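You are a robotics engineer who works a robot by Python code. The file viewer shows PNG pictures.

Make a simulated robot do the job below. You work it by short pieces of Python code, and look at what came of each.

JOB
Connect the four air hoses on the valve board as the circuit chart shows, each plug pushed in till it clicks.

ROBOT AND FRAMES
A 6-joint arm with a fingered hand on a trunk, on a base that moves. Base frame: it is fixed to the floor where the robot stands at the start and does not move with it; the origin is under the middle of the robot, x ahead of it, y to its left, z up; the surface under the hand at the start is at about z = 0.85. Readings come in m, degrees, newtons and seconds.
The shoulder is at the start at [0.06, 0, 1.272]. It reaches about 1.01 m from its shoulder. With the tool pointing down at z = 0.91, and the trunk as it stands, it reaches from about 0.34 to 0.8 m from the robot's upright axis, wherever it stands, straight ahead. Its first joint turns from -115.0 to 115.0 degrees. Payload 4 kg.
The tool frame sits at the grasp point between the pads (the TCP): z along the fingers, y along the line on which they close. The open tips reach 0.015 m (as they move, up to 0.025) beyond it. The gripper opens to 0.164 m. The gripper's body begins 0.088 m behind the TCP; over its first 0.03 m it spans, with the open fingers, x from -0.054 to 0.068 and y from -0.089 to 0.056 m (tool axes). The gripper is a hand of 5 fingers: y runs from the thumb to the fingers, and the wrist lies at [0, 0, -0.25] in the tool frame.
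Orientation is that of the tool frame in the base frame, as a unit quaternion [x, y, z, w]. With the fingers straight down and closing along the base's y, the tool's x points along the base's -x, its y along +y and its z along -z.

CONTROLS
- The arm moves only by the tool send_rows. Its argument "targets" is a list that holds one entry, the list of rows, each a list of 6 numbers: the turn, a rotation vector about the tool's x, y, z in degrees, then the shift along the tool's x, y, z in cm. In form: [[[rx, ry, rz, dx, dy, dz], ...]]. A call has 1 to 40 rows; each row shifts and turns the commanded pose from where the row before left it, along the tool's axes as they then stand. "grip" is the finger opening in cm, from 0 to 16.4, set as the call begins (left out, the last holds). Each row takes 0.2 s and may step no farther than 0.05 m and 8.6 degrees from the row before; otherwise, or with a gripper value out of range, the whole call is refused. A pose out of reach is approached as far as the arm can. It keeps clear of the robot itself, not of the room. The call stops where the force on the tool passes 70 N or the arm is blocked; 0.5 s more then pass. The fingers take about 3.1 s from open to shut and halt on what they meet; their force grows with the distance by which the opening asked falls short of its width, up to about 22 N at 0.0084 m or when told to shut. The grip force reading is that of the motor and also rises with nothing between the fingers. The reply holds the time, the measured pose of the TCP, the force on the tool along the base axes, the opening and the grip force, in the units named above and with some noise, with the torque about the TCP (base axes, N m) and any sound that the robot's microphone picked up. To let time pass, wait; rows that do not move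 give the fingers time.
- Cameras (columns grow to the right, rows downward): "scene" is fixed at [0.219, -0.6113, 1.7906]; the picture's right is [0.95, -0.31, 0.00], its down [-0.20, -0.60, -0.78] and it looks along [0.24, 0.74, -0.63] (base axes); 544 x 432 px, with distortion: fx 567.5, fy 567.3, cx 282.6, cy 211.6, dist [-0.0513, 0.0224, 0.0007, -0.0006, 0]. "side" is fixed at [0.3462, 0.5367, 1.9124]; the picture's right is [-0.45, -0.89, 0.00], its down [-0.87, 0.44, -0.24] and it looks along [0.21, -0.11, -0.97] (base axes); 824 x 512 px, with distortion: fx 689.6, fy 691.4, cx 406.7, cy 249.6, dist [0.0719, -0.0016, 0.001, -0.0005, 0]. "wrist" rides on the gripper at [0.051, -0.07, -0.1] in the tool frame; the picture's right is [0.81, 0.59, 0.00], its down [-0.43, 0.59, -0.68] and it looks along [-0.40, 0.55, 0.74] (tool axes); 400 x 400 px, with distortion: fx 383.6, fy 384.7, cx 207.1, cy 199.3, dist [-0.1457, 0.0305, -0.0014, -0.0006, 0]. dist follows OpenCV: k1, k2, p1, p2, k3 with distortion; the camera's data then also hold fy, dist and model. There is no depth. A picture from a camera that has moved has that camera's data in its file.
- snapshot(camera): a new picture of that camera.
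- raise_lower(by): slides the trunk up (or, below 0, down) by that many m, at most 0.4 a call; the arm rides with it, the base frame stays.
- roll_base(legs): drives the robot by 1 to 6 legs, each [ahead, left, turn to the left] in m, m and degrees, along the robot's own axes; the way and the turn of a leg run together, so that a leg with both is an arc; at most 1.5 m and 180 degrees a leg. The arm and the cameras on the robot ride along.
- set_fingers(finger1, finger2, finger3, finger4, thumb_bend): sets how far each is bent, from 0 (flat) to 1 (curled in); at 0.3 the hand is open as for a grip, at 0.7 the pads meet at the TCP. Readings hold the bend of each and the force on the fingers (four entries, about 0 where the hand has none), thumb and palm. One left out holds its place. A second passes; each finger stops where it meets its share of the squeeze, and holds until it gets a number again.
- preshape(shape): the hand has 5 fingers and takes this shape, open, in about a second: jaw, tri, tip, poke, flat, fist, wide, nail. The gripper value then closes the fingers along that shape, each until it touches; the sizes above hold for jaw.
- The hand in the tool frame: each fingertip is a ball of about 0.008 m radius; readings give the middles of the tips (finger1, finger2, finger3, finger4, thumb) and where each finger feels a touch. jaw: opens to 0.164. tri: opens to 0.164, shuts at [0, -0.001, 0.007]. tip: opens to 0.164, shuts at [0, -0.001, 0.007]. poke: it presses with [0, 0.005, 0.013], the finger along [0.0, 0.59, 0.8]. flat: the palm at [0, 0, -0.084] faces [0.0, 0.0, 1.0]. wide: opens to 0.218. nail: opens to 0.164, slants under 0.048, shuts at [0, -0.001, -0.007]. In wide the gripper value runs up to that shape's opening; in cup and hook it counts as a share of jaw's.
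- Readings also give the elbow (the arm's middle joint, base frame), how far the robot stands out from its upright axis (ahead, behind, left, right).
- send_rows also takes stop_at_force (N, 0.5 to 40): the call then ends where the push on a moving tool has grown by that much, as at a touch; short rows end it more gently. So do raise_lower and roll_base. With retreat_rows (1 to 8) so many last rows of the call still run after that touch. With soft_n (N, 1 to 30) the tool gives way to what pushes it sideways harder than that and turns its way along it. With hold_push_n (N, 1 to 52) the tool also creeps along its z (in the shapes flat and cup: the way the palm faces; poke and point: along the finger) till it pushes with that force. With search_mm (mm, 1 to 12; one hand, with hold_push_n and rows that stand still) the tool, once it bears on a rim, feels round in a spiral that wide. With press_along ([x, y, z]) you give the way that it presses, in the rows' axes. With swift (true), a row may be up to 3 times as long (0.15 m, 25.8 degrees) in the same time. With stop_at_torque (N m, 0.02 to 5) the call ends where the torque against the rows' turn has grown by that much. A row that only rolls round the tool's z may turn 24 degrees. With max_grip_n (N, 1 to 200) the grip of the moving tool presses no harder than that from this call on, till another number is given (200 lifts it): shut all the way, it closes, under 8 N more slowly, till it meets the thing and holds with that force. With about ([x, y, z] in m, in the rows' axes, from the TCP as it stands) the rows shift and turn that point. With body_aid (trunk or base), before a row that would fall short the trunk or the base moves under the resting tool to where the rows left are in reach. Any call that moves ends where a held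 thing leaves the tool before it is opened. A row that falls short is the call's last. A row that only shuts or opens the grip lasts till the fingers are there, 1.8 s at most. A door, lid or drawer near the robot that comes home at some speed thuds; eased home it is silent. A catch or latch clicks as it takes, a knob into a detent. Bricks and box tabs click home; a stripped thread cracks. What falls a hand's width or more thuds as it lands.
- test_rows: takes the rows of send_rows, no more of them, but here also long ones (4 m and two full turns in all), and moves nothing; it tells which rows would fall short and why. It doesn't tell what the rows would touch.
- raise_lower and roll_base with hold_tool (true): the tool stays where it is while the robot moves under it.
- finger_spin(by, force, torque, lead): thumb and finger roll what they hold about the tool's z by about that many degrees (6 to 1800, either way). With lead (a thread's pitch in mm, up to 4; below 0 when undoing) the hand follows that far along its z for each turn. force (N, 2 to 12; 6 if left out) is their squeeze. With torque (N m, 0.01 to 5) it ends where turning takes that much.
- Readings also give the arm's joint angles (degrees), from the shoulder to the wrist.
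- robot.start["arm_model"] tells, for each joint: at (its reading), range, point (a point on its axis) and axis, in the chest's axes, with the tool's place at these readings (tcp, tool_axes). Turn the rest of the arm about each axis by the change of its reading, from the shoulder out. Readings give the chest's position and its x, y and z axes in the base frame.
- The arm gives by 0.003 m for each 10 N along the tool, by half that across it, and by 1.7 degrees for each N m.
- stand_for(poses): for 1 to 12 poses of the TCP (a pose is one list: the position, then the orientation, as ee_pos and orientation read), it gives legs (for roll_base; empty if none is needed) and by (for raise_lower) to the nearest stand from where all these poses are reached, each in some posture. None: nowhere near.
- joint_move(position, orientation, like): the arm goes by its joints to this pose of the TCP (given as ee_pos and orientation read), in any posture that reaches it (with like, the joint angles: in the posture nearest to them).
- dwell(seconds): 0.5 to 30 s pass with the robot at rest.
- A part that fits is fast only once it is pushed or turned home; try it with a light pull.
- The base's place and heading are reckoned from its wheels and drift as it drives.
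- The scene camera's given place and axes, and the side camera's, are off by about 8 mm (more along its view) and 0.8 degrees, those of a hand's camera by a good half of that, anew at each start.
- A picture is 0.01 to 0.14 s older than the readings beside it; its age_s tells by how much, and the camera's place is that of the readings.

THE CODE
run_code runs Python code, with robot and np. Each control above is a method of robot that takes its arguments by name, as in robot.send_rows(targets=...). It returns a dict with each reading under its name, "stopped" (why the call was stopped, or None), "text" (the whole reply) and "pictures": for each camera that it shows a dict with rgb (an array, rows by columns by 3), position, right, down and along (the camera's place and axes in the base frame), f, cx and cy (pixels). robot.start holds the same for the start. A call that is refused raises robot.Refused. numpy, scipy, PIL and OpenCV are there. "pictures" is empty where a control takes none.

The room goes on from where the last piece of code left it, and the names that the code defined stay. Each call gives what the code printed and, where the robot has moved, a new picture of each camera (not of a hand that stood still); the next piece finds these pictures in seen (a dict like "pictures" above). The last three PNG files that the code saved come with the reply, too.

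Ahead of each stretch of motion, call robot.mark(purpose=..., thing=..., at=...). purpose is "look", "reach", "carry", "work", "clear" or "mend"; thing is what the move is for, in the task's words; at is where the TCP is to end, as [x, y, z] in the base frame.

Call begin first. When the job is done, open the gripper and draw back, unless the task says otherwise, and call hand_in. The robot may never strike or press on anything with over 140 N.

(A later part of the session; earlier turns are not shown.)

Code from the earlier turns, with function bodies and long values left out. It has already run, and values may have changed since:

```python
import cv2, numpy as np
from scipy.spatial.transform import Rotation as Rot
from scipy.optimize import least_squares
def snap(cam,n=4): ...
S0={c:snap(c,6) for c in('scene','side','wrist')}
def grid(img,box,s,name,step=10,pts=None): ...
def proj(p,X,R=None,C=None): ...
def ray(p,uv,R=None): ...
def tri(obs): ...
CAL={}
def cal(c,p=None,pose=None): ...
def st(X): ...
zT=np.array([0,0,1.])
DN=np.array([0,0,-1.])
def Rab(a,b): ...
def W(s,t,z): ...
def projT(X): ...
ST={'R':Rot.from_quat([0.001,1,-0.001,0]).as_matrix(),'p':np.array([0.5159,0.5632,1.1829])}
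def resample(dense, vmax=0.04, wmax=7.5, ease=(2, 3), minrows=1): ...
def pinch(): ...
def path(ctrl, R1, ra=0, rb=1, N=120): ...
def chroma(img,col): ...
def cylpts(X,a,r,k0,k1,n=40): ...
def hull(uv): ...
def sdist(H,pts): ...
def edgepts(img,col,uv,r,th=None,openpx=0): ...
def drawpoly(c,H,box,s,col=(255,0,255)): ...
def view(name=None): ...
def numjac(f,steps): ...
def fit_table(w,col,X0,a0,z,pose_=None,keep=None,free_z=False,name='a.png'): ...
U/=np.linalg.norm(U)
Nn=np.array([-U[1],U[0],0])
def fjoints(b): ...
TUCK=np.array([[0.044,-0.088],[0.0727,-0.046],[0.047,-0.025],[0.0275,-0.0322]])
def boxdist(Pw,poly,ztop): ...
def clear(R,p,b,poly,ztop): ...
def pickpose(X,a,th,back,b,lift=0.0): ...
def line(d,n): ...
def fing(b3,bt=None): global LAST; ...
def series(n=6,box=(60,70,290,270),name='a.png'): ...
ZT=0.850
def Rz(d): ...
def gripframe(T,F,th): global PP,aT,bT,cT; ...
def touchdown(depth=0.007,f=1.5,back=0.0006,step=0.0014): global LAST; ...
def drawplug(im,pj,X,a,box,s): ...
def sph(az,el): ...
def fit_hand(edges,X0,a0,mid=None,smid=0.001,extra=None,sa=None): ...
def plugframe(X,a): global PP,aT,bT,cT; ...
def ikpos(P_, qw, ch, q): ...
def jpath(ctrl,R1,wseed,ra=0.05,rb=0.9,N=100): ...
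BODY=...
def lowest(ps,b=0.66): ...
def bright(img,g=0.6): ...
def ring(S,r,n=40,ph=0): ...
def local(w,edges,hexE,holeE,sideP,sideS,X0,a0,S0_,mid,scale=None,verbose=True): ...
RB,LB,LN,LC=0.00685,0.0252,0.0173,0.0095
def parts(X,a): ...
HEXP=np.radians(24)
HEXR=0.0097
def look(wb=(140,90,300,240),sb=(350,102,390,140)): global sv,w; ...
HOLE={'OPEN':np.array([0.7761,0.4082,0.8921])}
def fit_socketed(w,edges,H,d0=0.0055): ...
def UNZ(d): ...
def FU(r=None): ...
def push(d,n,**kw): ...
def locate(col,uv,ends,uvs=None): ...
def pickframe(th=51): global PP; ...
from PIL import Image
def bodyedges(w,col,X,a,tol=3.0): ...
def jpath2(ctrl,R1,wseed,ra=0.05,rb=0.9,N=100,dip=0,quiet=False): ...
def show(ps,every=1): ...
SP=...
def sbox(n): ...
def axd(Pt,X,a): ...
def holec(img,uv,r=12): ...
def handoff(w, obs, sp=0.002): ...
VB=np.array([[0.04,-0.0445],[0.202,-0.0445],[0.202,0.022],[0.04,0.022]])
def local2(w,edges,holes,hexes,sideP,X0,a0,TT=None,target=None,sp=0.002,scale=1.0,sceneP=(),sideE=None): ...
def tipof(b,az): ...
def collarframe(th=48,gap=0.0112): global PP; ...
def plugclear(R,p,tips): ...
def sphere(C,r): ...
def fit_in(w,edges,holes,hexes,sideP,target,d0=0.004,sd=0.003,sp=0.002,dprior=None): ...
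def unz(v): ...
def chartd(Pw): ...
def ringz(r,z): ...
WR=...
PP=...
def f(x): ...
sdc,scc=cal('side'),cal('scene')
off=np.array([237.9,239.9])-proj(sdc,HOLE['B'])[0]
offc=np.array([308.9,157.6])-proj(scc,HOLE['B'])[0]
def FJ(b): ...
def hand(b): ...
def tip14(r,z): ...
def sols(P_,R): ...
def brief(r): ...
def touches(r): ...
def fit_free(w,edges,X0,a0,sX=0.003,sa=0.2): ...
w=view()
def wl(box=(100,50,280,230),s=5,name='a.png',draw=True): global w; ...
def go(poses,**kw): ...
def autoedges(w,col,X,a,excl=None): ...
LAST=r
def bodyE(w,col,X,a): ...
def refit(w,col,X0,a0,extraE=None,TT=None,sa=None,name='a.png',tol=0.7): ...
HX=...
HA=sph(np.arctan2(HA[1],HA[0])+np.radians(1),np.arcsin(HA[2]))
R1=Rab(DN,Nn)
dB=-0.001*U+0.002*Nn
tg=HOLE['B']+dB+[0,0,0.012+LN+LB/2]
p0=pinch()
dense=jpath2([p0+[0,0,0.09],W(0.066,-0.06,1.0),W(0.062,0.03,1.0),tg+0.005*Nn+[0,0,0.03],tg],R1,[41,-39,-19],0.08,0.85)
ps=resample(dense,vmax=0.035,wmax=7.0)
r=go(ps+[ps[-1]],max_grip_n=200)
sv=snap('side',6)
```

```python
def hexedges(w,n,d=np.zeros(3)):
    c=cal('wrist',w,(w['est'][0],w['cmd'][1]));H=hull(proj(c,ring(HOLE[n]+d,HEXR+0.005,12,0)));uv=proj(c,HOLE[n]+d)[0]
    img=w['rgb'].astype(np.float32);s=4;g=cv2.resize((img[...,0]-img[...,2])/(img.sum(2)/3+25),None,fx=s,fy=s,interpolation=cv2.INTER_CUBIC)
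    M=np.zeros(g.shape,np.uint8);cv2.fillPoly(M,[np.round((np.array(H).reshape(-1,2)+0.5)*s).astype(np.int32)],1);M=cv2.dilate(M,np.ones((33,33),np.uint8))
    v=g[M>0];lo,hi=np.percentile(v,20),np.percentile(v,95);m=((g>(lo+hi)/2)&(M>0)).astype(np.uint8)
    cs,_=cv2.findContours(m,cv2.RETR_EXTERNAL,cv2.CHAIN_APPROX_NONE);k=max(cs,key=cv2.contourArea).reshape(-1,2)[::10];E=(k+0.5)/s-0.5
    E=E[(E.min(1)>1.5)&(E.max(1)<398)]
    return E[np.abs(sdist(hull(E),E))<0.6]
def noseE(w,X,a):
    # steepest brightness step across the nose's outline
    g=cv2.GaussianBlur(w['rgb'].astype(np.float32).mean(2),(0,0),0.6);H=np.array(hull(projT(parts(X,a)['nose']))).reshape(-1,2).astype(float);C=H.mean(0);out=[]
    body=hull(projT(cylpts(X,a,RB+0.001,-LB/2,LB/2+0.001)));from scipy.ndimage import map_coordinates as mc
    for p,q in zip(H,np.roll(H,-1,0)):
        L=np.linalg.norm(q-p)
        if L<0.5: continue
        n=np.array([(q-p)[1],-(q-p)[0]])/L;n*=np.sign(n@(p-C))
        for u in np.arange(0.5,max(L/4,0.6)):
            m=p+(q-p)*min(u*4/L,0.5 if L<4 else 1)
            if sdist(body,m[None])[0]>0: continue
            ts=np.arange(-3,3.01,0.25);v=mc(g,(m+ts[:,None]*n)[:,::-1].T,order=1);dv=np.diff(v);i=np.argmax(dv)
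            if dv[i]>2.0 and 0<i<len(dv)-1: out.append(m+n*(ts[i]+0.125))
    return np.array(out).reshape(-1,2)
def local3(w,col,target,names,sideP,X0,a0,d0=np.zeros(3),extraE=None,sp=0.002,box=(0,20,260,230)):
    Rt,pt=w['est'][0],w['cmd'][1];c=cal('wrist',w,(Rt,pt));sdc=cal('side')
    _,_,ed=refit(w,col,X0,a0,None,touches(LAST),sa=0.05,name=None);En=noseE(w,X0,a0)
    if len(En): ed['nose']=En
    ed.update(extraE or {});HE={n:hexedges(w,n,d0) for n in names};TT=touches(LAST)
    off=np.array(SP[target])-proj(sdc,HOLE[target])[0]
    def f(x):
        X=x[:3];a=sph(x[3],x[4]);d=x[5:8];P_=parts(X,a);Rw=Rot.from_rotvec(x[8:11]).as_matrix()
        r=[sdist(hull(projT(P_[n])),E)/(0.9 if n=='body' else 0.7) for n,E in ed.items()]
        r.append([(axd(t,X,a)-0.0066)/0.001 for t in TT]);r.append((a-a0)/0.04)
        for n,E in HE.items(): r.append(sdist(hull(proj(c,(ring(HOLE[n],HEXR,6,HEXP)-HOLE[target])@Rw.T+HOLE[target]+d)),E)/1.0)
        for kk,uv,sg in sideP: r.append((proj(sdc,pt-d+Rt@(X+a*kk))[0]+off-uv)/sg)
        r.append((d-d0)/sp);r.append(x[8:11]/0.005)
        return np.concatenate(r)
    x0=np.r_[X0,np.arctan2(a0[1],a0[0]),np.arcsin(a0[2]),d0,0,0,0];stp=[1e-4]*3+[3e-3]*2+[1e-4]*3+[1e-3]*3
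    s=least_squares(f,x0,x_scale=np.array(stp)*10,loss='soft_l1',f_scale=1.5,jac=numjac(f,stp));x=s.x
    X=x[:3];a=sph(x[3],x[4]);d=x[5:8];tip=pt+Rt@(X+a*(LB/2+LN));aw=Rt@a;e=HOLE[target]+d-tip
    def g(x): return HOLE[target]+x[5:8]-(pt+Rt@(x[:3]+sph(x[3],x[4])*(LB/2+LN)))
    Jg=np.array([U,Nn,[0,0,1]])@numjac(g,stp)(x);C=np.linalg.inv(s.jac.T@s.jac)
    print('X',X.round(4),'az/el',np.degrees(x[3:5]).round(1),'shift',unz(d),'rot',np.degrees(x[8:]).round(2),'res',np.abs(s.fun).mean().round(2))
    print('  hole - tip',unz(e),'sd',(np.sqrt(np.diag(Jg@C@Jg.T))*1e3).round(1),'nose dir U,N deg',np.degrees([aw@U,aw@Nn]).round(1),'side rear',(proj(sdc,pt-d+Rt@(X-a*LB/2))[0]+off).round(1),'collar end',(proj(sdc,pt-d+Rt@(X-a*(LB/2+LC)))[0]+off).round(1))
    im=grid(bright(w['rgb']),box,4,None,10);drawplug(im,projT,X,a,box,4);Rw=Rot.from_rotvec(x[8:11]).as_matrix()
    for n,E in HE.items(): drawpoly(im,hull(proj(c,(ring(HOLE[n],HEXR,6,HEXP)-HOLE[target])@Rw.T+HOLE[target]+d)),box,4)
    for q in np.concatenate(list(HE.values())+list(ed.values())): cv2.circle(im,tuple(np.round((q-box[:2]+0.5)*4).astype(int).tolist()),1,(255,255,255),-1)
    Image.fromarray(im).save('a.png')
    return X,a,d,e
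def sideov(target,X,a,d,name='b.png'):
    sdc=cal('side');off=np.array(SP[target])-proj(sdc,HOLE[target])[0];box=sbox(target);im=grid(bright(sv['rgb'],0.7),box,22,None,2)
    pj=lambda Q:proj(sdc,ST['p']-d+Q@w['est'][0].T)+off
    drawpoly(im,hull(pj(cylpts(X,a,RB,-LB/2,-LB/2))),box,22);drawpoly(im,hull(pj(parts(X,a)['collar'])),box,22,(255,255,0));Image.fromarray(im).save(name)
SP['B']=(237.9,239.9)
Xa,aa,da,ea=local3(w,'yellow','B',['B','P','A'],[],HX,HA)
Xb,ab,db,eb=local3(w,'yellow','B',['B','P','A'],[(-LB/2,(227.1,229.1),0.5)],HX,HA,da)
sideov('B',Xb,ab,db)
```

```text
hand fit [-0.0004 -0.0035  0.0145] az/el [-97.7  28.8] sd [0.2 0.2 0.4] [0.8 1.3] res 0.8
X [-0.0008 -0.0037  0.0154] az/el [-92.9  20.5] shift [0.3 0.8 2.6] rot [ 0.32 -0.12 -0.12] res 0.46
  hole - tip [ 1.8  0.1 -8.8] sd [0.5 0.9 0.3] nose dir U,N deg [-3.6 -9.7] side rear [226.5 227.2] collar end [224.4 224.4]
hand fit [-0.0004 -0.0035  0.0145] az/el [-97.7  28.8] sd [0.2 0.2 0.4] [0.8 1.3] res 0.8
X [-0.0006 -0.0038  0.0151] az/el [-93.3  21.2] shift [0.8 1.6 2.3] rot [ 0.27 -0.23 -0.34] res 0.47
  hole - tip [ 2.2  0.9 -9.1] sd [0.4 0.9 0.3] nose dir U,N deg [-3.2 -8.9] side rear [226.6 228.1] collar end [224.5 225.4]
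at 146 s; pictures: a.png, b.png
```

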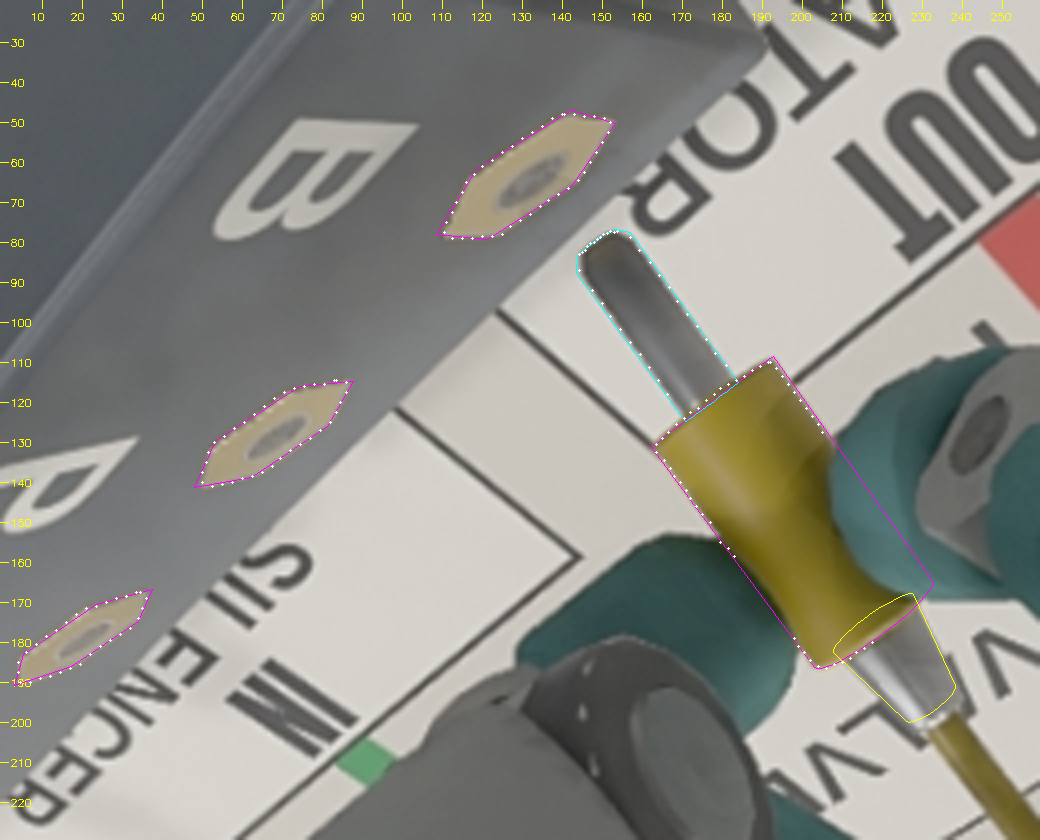

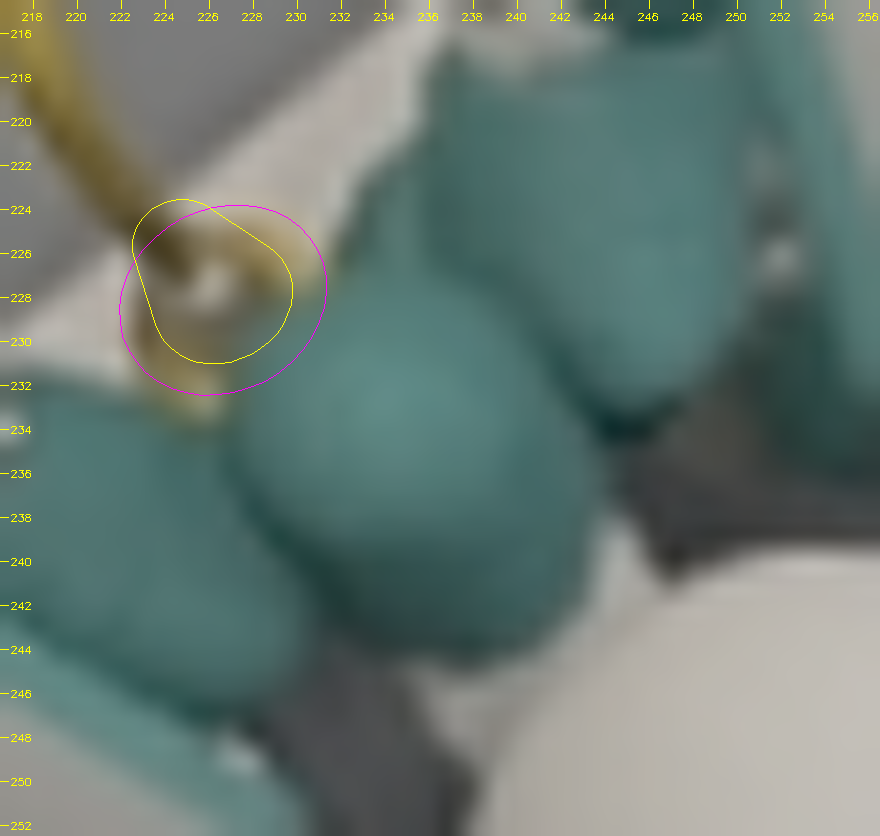

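```python
def local3(w,col,target,names,sideP,X0,a0,d0=np.zeros(3),extraE=None,sp=0.002,box=(0,20,260,230),sa=0.1,sceneP=()):
    Rt,pt=w['est'][0],w['cmd'][1];c=cal('wrist',w,(Rt,pt));sdc=cal('side');scc=cal('scene')
    E=bodyE(w,col,X0,a0);E=E[np.abs(sdist(hull(E),E))<0.7]
    ax=projT(np.array([X0+a0*LB/2,X0-a0*LB/2]));u=(ax[1]-ax[0]);Lp=np.linalg.norm(u);u/=Lp;k=(E-ax[0])@u/Lp;sd_=(E-ax[0])@np.array([u[1],-u[0]])
    ed={'body':E[~((sd_>0)&(k>0.3))][::2]};En=noseE(w,X0,a0)
    if len(En): ed['nose']=En
    ed.update(extraE or {});HE={n:hexedges(w,n,d0) for n in names};TT=touches(LAST);mid=np.mean(TT,0)
    off=np.array(SP[target])-proj(sdc,HOLE[target])[0];bi={'body':11,'nose':12,'collar':12}
    def f(x):
        X=x[:3];a=sph(x[3],x[4]);d=x[5:8];P_=parts(X,a);Rw=Rot.from_rotvec(x[8:11]).as_matrix()
        r=[(sdist(hull(projT(P_[n])),E)-x[bi[n]])/0.7 for n,E in ed.items()]
        m=mid-X;r.append((m-a*(m@a))/0.0007);r.append((a-a0)/sa)
        for n,E in HE.items(): r.append((sdist(hull(proj(c,(ring(HOLE[n],HEXR,6,HEXP)-HOLE[target])@Rw.T+HOLE[target]+d)),E)-x[13])/1.0)
        for kk,uv,sg in sideP: r.append((proj(sdc,pt-d+Rt@(X+a*kk))[0]+off-uv)/sg)
        r.append((d-d0)/sp);r.append(x[8:11]/0.005);r.append(x[11:14]/0.5)
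        return np.concatenate(r)
    x0=np.r_[X0,np.arctan2(a0[1],a0[0]),np.arcsin(a0[2]),d0,0,0,0,0,0,0];stp=[1e-4]*3+[3e-3]*2+[1e-4]*3+[1e-3]*3+[0.1]*3
    s=least_squares(f,x0,x_scale=np.array(stp)*10,loss='soft_l1',f_scale=2.0,jac=numjac(f,stp));x=s.x
    X=x[:3];a=sph(x[3],x[4]);d=x[5:8];tip=pt+Rt@(X+a*(LB/2+LN));aw=Rt@a;e=HOLE[target]+d-tip
    def g(x): return HOLE[target]+x[5:8]-(pt+Rt@(x[:3]+sph(x[3],x[4])*(LB/2+LN)))
    Jg=np.array([U,Nn,[0,0,1]])@numjac(g,stp)(x);C=np.linalg.inv(s.jac.T@s.jac)
    print('X',X.round(4),'az/el',np.degrees(x[3:5]).round(1),'shift',unz(d),'rot',np.degrees(x[8:11]).round(2),'bias',x[11:].round(2),'res',np.abs(s.fun).mean().round(2),'pinch behind',((X-mid)@a).round(4))
    print('  hole - tip',unz(e),'sd',(np.sqrt(np.diag(Jg@C@Jg.T))*1e3).round(1),'nose dir U,N deg',np.degrees([aw@U,aw@Nn]).round(1),'side rear',(proj(sdc,pt-d+Rt@(X-a*LB/2))[0]+off).round(1),'collar end',(proj(sdc,pt-d+Rt@(X-a*(LB/2+LC)))[0]+off).round(1))
    im=grid(bright(w['rgb']),box,4,None,10);drawplug(im,projT,X,a,box,4);Rw=Rot.from_rotvec(x[8:11]).as_matrix()
    for n,E in HE.items(): drawpoly(im,hull(proj(c,(ring(HOLE[n],HEXR,6,HEXP)-HOLE[target])@Rw.T+HOLE[target]+d)),box,4)
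    for q in np.concatenate(list(HE.values())+list(ed.values())): cv2.circle(im,tuple(np.round((q-box[:2]+0.5)*4).astype(int).tolist()),1,(255,255,255),-1)
    Image.fromarray(im).save('a.png')
    return X,a,d,e
colE={'collar':np.array([(231,173),(235.5,184),(240,195),(228.5,202.3),(220,194.5),(212,186.5)])}
Xa,aa,da,ea=local3(w,'yellow','B',['B','P','A'],[],Xb,ab,da,colE)
Xb,ab,db,eb=local3(w,'yellow','B',['B','P','A'],[(-LB/2,(227.1,229.1),0.4)],Xb,ab,da,colE)
sideov('B',Xb,ab,db)
av=snap('scene',8);box=(295,130,325,165);im=grid(bright(av['rgb'],0.7),box,26,None,5);drawplug(im,lambda Q:proj(scc,ST['p']-db+Q@w['est'][0].T)+offc,Xb,ab,box,26);Image.fromarray(im).save('c.png')
```

```text
X [-0.     -0.0045  0.0135] az/el [-92.   18.5] shift [0.4 0.8 2.6] rot [ 0.32 -0.   -0.12] bias [ 0.67  0.61 -0.15] res 0.43 pinch behind 0.004
  hole - tip [ 3.2  3.2 -9.4] sd [0.5 1.  0.3] nose dir U,N deg [ -4.5 -11.5] side rear [226.8 228.3] collar end [224.6 225.2]
X [ 0.0001 -0.0046  0.0133] az/el [-92.1  18.8] shift [0.7 1.4 2.3] rot [ 0.25 -0.03 -0.26] bias [ 0.7   0.67 -0.17] res 0.45 pinch behind 0.004
  hole - tip [ 3.5  3.9 -9.6] sd [0.4 0.8 0.3] nose dir U,N deg [ -4.4 -11.3] side rear [226.9 228.9] collar end [224.7 225.9]
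at 146 s; pictures: a.png, b.png, c.png
```

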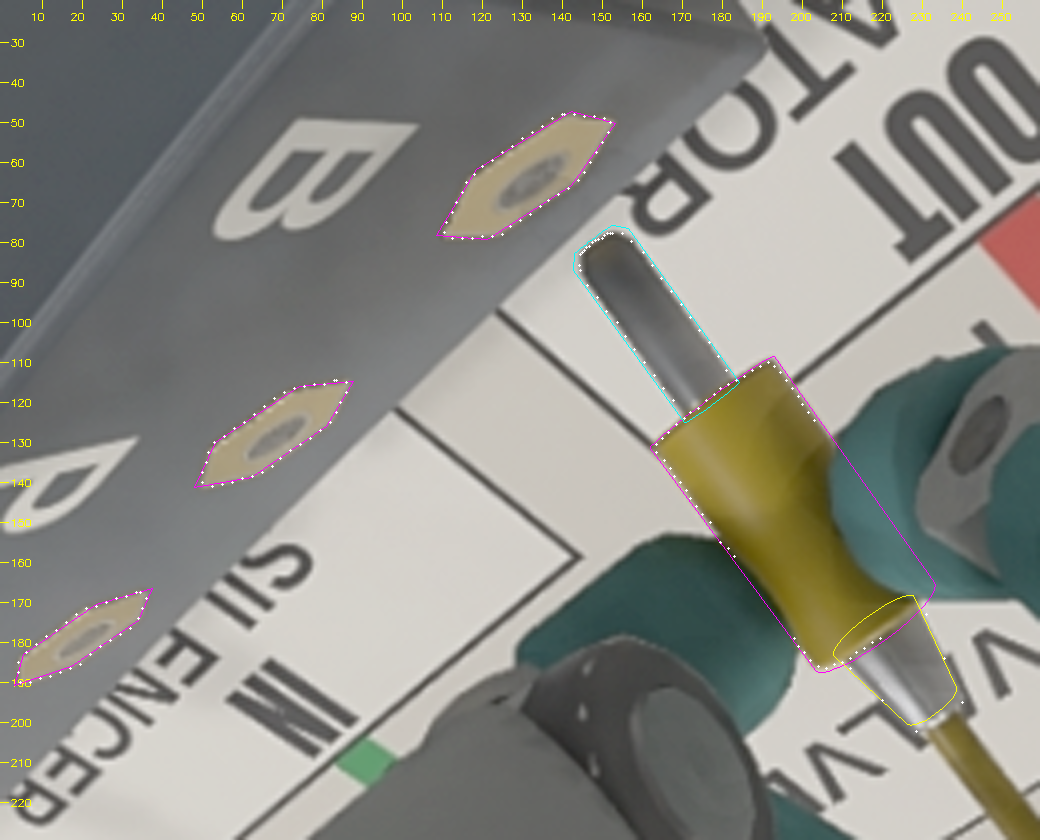

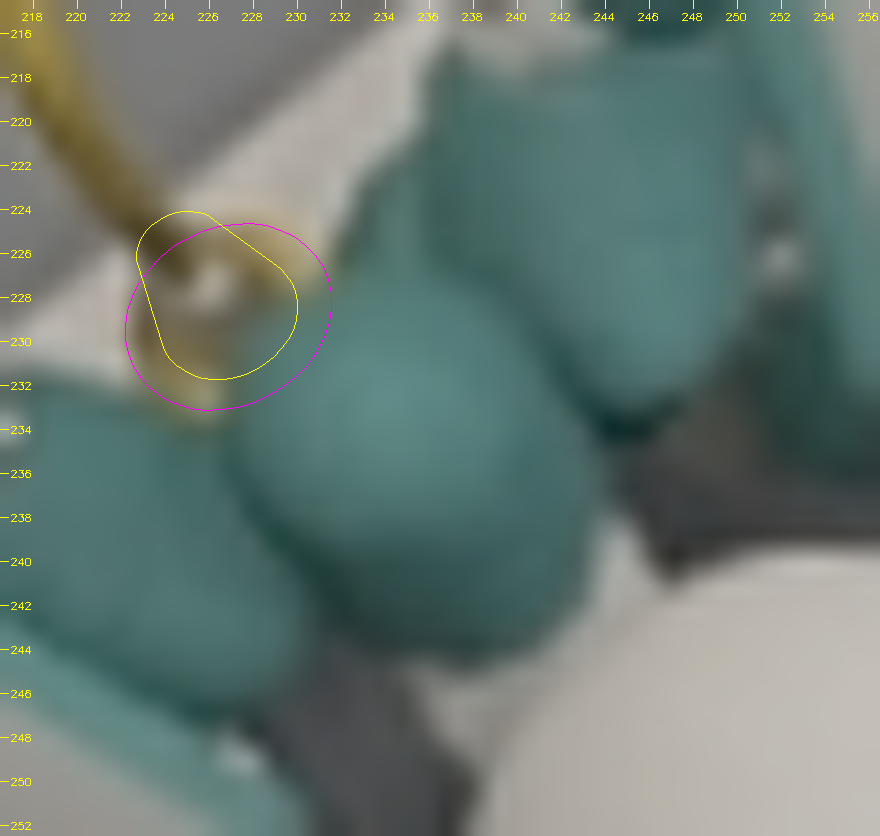

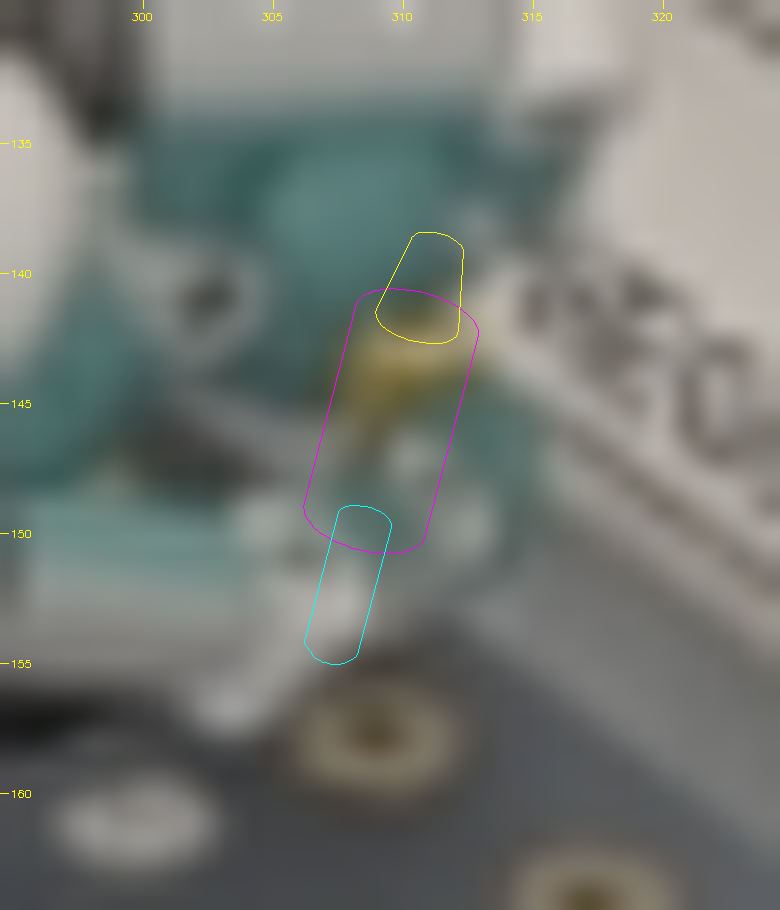

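```python
def rayT(uv):
    q=dict(S0['wrist']);q.update(position=CAL['Cm'],right=CAL['Rm'][0],down=CAL['Rm'][1],along=CAL['Rm'][2]);return ray(q,np.array(uv,float))[0]
def onplane(uv,n,k): d=rayT(uv);n=np.array(n,float);return CAL['Cm']+d*(k-n@CAL['Cm'])/(n@d)
for nm,uv in (('th PIP',(170,211)),('th DIP',(243,260))): print(nm,onplane(uv,(1,0,0),0.0095).round(4))
print(FJ(1.0))
n1=(np.sin(np.radians(-18)),-np.cos(np.radians(-18)),0)
for nm,uv in (('f1 DIP',(244.5,128.5)),('f1 PIP',(298,153))): P_=onplane(uv,n1,0.009);print(nm,P_.round(4),(P_@[0.951,-0.309,0]).round(4))
print(FJ(0.675))
THU=np.array([[0.044,-0.088],[0.025,-0.037],[-0.007,-0.028],[-0.0274,-0.0403]]);PIN=np.array([[0.044,-0.088],[0.049,-0.034],[0.031,-0.005],[0.0125,0.008]])
def hand(b=None):
    out={};Jp=PIN if b is None or b>0.665 else FJ(b)
    for n,az,J in(('f1',-18,Jp),('f2',54,TUCK),('f3',126,TUCK),('f4',198,Jp),('th',-90,THU)):
        d=np.array([np.cos(np.radians(az)),np.sin(np.radians(az)),0]);J3=J[:,:1]*d+J[:,1:]*zT
        out[n]=np.concatenate([np.linspace(J3[i],J3[i+1],10) for i in range(3)])
    return out
for el in (19,24,30):
    a=sph(np.radians(-92),np.radians(el));plugframe(np.array([0,-0.001,0.0105])+0.004*a,a);R=Rab(DN,Nn)
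    for dep in (0.005,0.0173,0.022):
        p=HOLE['B']+[0,0,LN+LB/2-dep]-R@PP;print(el,dep,clear(R,p,None,VB,0.8917),'cam',((p+BODY[12:]@R.T)[:,2].min()-ZT).round(3),'palm',((p+WR[:144]@R.T)[:,2].min()-ZT).round(3))
```

```text
th PIP [ 0.0095 -0.0256 -0.0424]
th DIP [ 0.0095  0.005  -0.0359]
[[ 0.044  -0.088 ]
 [ 0.029  -0.0362]
 [-0.0038 -0.0317]
 [-0.0205 -0.0434]]
f1 DIP [ 0.0259 -0.0179 -0.0145] 0.0301
f1 PIP [ 0.0387 -0.022  -0.0406] 0.0436
[[ 0.044  -0.088 ]
 [ 0.0505 -0.0344]
 [ 0.0314 -0.0064]
 [ 0.0128  0.0043]]
19 0.005 {'f1': 19.4, 'f2': 57.6, 'f3': 56.6, 'f4': 17.2, 'th': 15.7} cam 0.028 palm 0.051
19 0.0173 {'f1': 7.1, 'f2': 45.3, 'f3': 44.3, 'f4': 4.9, 'th': 5.1} cam 0.015 palm 0.039
19 0.022 {'f1': 2.4, 'f2': 40.6, 'f3': 39.6, 'f4': 0.2, 'th': 2.1} cam 0.011 palm 0.034
24 0.005 {'f1': 20.0, 'f2': 60.3, 'f3': 59.3, 'f4': 18.7, 'th': 20.2} cam 0.038 palm 0.062
24 0.0173 {'f1': 7.7, 'f2': 48.0, 'f3': 47.0, 'f4': 6.4, 'th': 9.0} cam 0.026 palm 0.049
24 0.022 {'f1': 3.0, 'f2': 43.3, 'f3': 42.3, 'f4': 1.7, 'th': 5.3} cam 0.021 palm 0.045
30 0.005 {'f1': 20.3, 'f2': 63.2, 'f3': 62.2, 'f4': 19.6, 'th': 25.5} cam 0.051 palm 0.074
30 0.0173 {'f1': 8.0, 'f2': 50.9, 'f3': 49.9, 'f4': 7.3, 'th': 13.9} cam 0.039 palm 0.062
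30 0.022 {'f1': 3.3, 'f2': 46.2, 'f3': 45.2, 'f4': 2.6, 'th': 9.8} cam 0.034 palm 0.057
at 146 s; pictures: none, as the robot has not moved
```

```python
HX,HA=Xb,ab;dB=db
def align(target,X,a,d,h,keep=0.0,psi=0):
    # nose h above the hole; 'keep' degrees of the swivel are left in
    az,el=np.arctan2(a[1],a[0]),np.arcsin(a[2]);tipT=X+a*(LB/2+LN);a2=sph(az,el+np.radians(keep))
    plugframe(tipT,a2);R1=Rab(DN,Rz(psi)@Nn);tg=HOLE[target]+d+[0,0,h]
    return resample(path([tg+[0,0,0.002],tg],R1),vmax=0.004,wmax=4,ease=(1,1))
ps=align('B',HX,HA,dB,0.004,2.5)
robot.mark(purpose='carry',thing='second plug of the yellow hose, to valve port B',at=ps[-1][1].tolist())
r=go(ps+[ps[-1]])
w=view();sv=snap('side',8)
Xa,aa,da,ea=local3(w,'yellow','B',['B','P','A'],[],HX,HA,dB,colE);sideov('B',Xa,aa,da)
```

```text
{'t': 147.6, 'ee_pos': [0.693, 0.6628, 0.9371], 'ft_force': [-0.3, 0.5, 0.3], 'ft_torque': [0.02, -0.02, -0.01], 'grasp_force': 5.4, 'finger forces': [5.4, 0.0, 0.1, 5.6, 0.1, 0.1], 'joint angles': [-45.7, 63.8, 0.0, 95.4, 35.4, -51.1, -10.5]}
  bend [0.67, 0.76, 0.75, 0.68, 1.0] tips [0.0125, -0.0025, 0.0086] [-0.0112, -0.0019, 0.0069] [('touch', [[0.0071, -0.001, 0.0104], None, None, [-0.006, -0.0015, 0.0086], None])]
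read-cmd mm [ 0.3  0.5 -0.2] deg [-0.06  0.05  0.21]
X [-0.     -0.0044  0.0136] az/el [-91.2  17. ] shift [0.5 1.4 2.8] rot [ 0.12  0.01 -0.02] bias [ 0.78  0.53 -0.4 ] res 0.51 pinch behind 0.0042
  hole - tip [ 0.1  0.6 -3.7] sd [0.7 1.5 0.2] nose dir U,N deg [-0.8 -4.3] side rear [229.1 230.4] collar end [227.1 228.2]
at 148 s; pictures: scene, wrist, side, a.png, b.png
```

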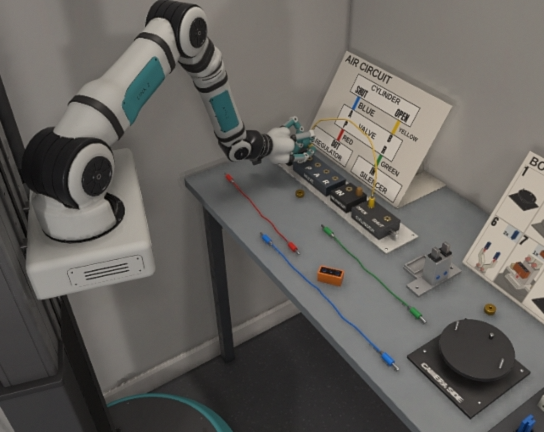

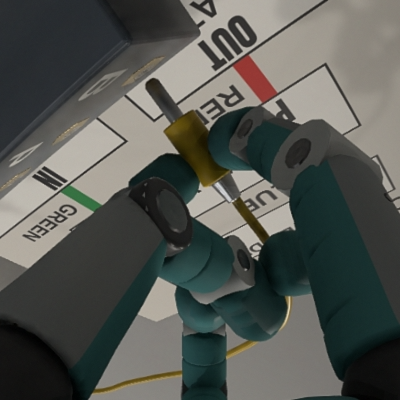

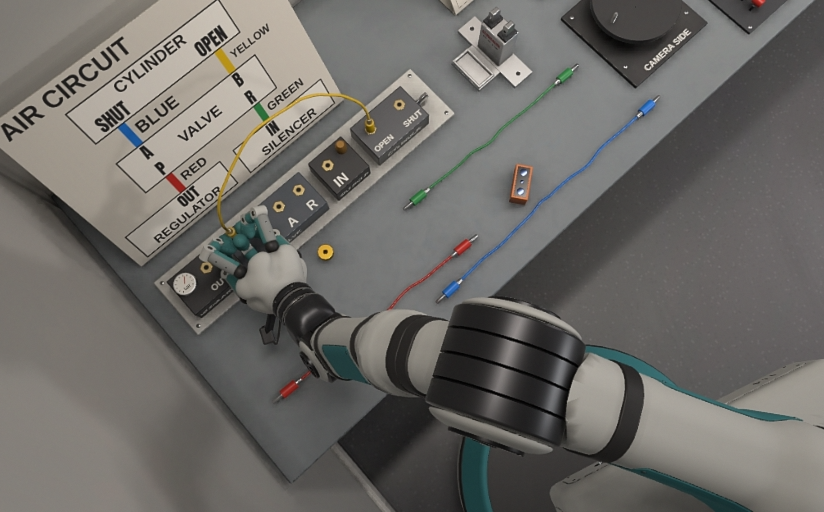

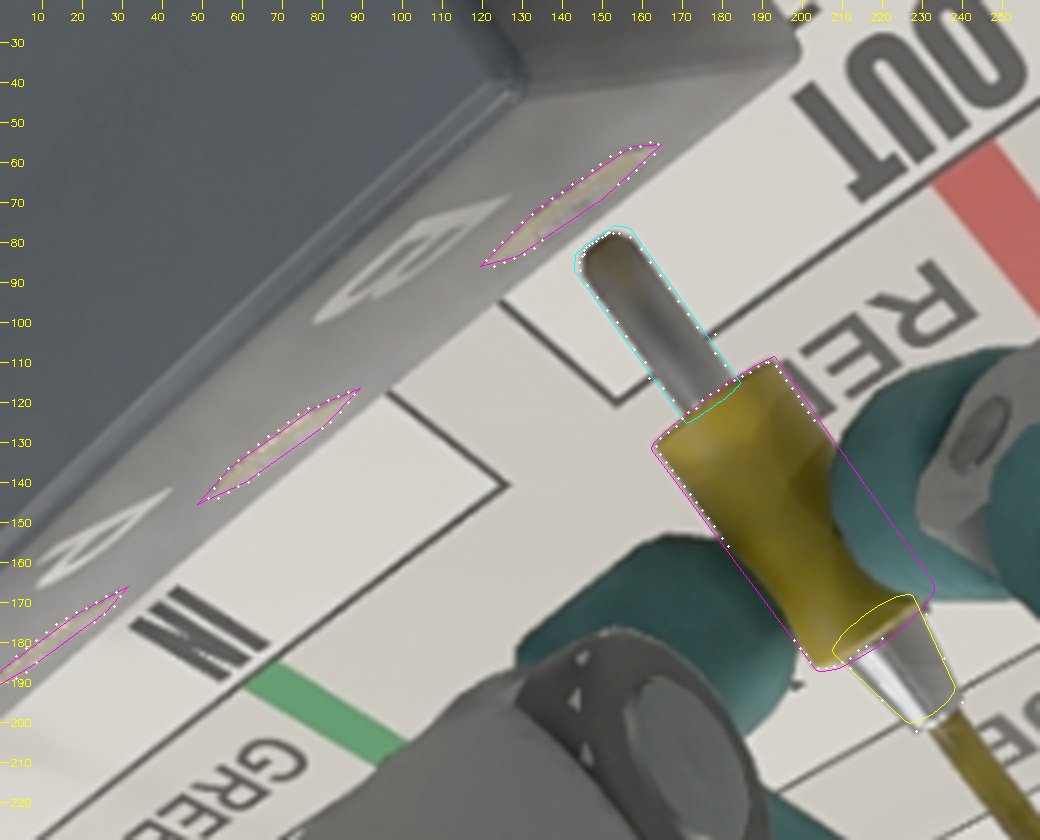

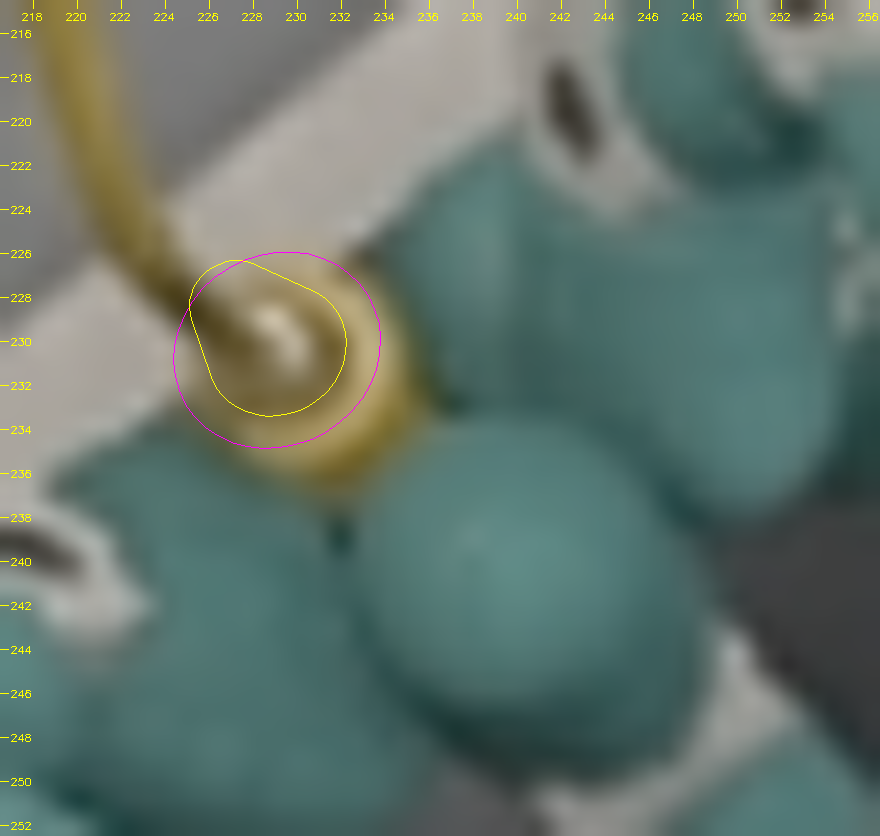

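```python
HX,HA,dB=Xa,aa,da
d1=0.0004*U+0.0008*Nn
p0=ST['p'].copy();ps=[(ST['R'],p0+d1*min(1,(i+1)/2)+np.array([0,0,-0.002*(i+1)])) for i in range(5)];ps+=[ps[-1]]
robot.mark(purpose='work',thing='push the second yellow plug into valve port B',at=(ps[-1][1]-[0,0,0.014]).tolist())
r=go(ps,stop_at_force=4.5);print(FU(r),unz(ST['p']-p0))
wl((60,10,280,230),4);sv=snap('side',6);sideov('B',HX,HA,dB)
```

```text
{'t': 149.4, 'stopped': "stopped in row 6: the force on the tool changed by as much as was asked; the commanded pose now lies on the row's line, as far along as the tool got", 'ee_pos': [0.6956, 0.6615, 0.9284], 'ft_force': [-0.1, -0.8, 0.0], 'ft_torque': [0.0, 0.01, -0.01], 'grasp_force': 0.1, 'finger forces': [0.1, 0.0, 0.1, 0.0, 0.1, 0.1], 'joint angles': [-45.5, 64.9, 0.0, 94.5, 35.2, -51.2, -10.3]}
  bend [0.71, 0.76, 0.75, 0.71, 1.0] tips [0.0072, -0.0024, 0.0052] [-0.0058, -0.0012, 0.0053] []
read-cmd mm [ 2.  -0.7 -0.1] deg [-0.    0.12  0.26]
[ 0.7 -0.3  0. ] [ 0.4  0.8 -8.8]
at 150 s; pictures: scene, wrist, side, a.png, b.png
```

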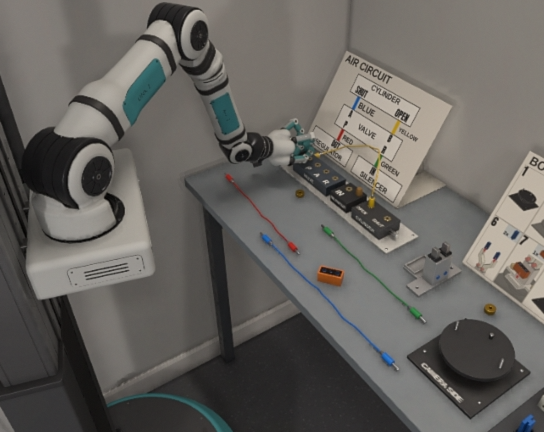

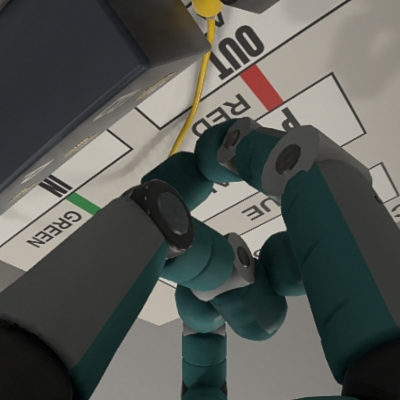

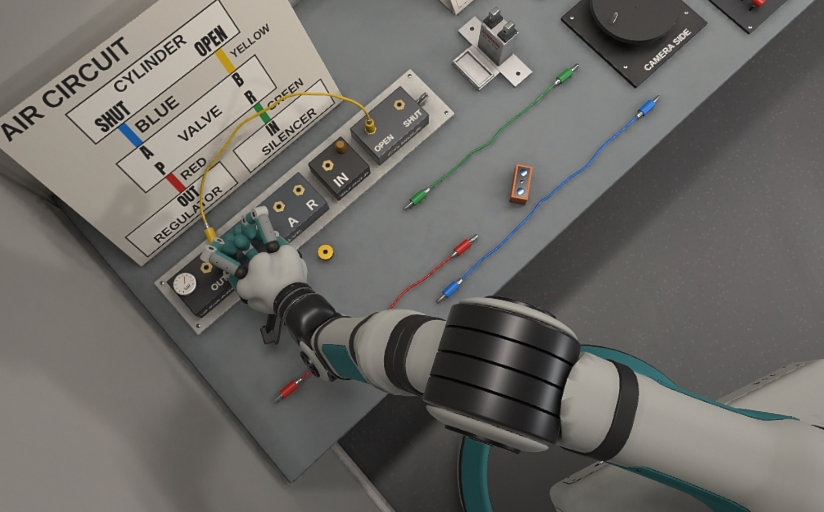

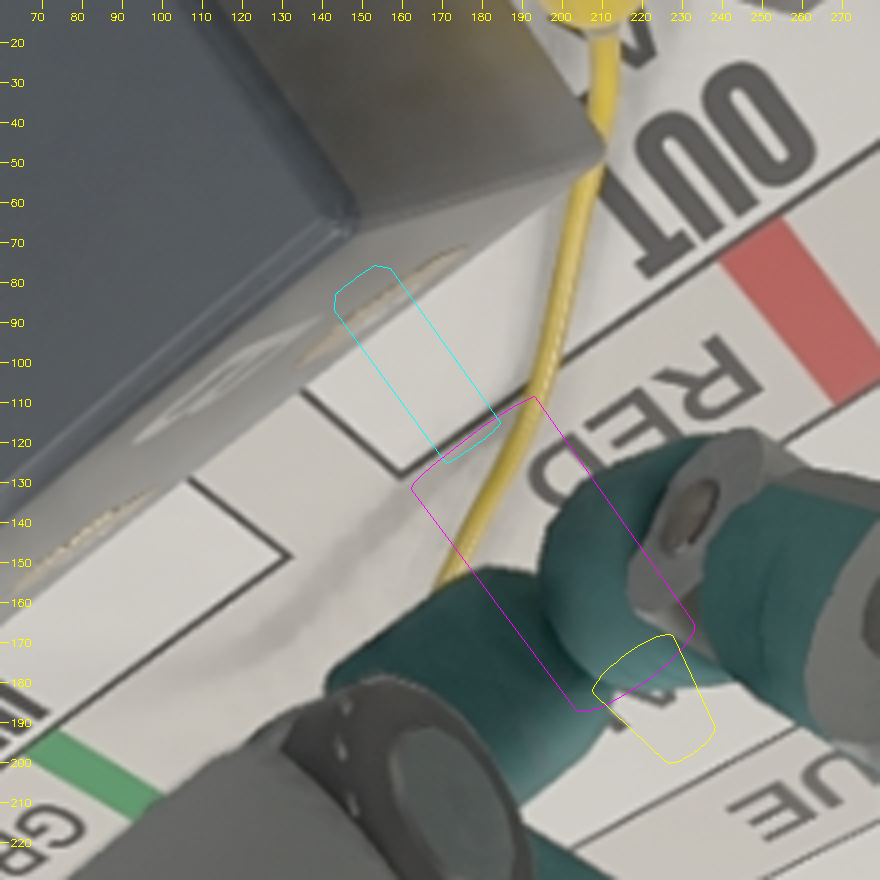

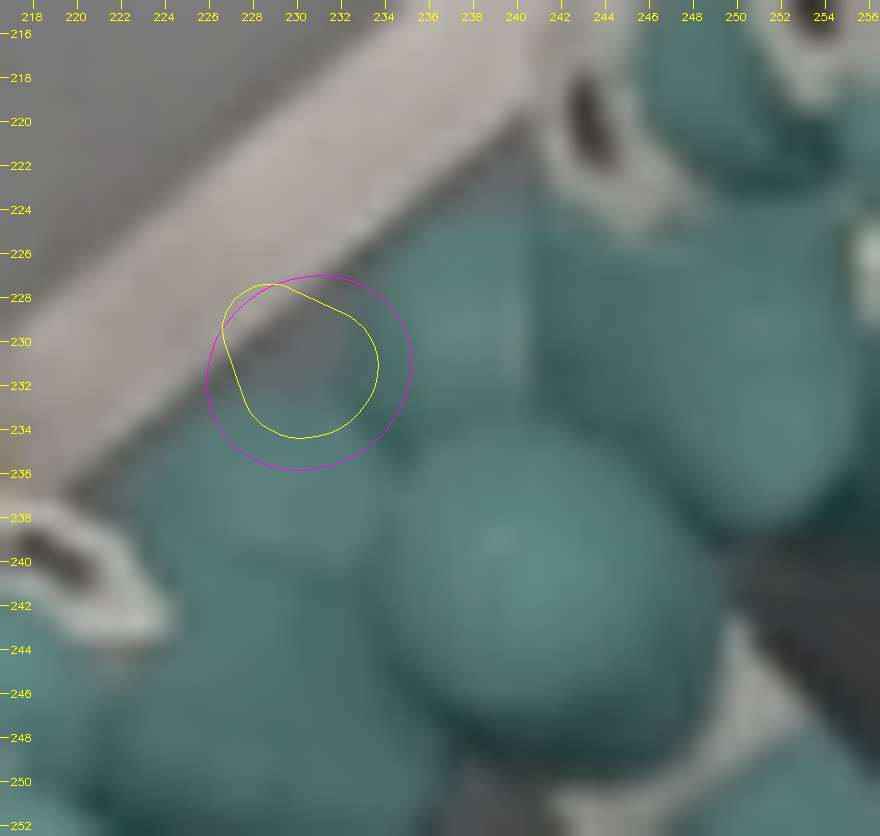

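```python
sv=snap('side',8);av=snap('scene',8)
grid(bright(sv['rgb'],0.7),(170,190,250,280),11,'a.png',5);grid(bright(av['rgb'],0.7),(285,120,355,180),14,'b.png',5)
Image.fromarray(bright(w['rgb'])).resize((1000,1000),Image.BICUBIC).save('c.png')
```

```text
at 150 s; pictures: a.png, b.png, c.png
```

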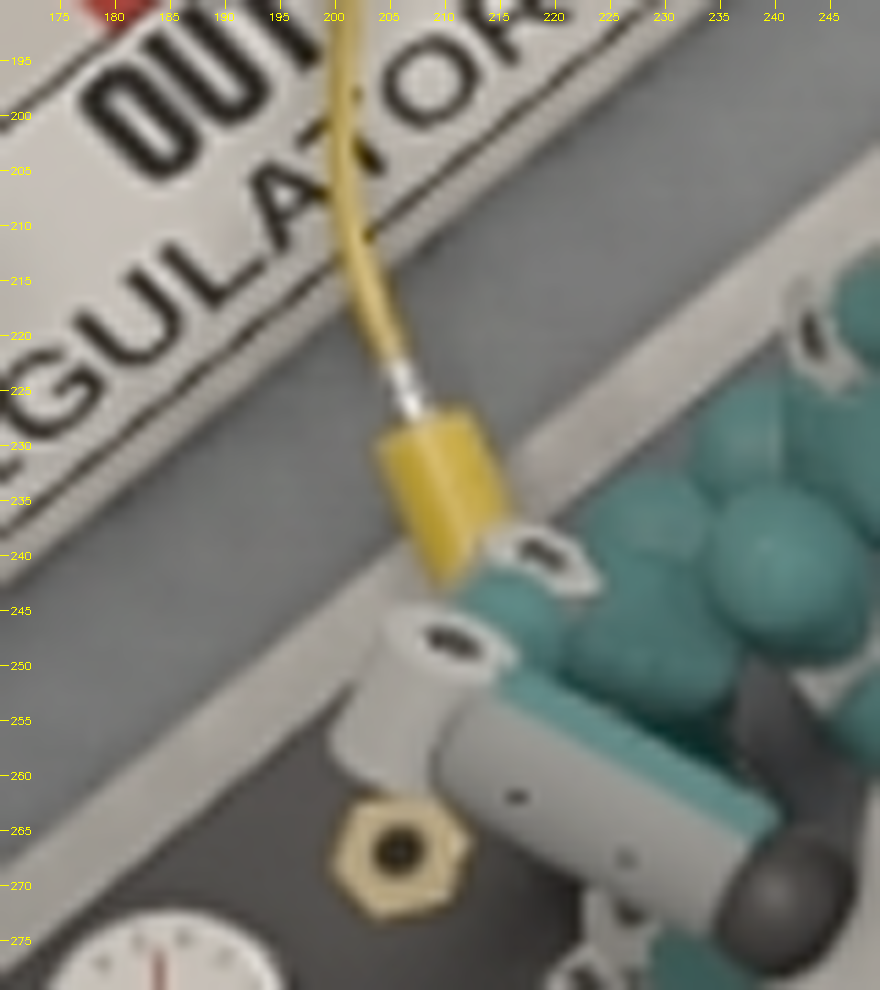

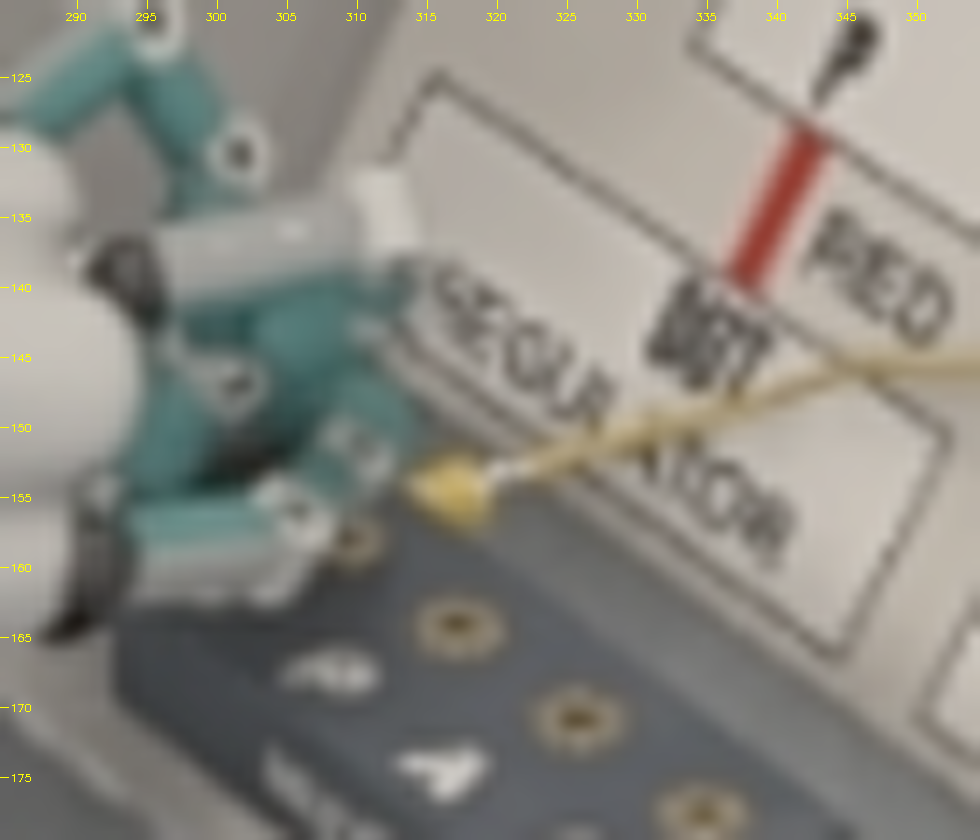

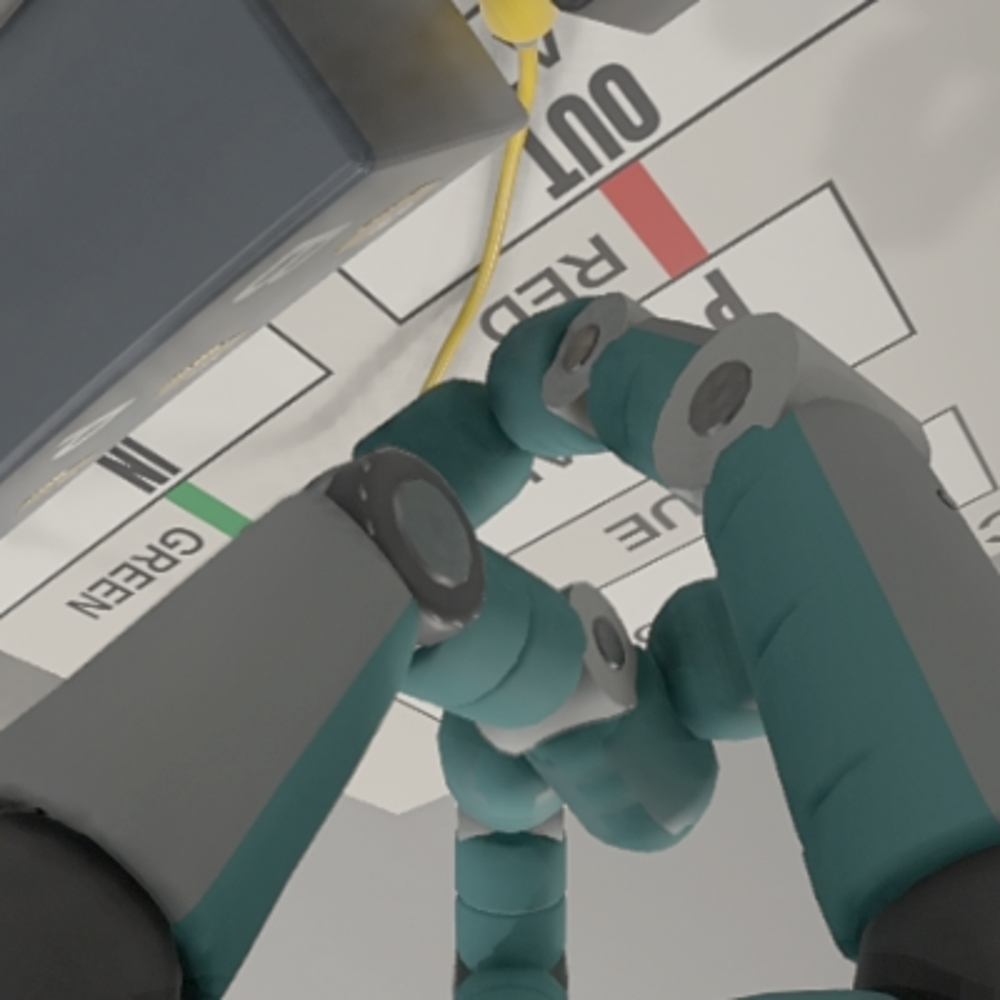

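```python
Xf,res=tri([(sdc,np.array([210.3,235.3])-off),(scc,np.array([315.3,155.2])-offc)]);print(st(Xf),Xf[2],res)
Xr,res=tri([(sdc,np.array([205.5,222.5])-off),(scc,np.array([322.5,152.6])-offc)]);print(st(Xr),Xr[2],res)
Xr,res=tri([(sdc,np.array([207.8,228.3])-off),(scc,np.array([319.3,153.6])-offc)]);print(st(Xr),Xr[2],res)
grid(sv['rgb'],(170,60,400,260),5,'a.png',10);grid(av['rgb'],(300,120,400,215),11,'b.png',5);
```

```text
[[0.0347 0.0427]] 0.8694491481414084 [array([-0.0807, -0.2358]), array([-0.121 ,  0.0476])]
[[0.0426 0.0622]] 0.875293003440701 [array([-0.2502, -0.7282]), array([-0.3708,  0.1514])]
[[0.0393 0.0532]] 0.8734024740527995 [array([-0.2167, -0.6328]), array([-0.3232,  0.1297])]
at 150 s; pictures: a.png, b.png
```

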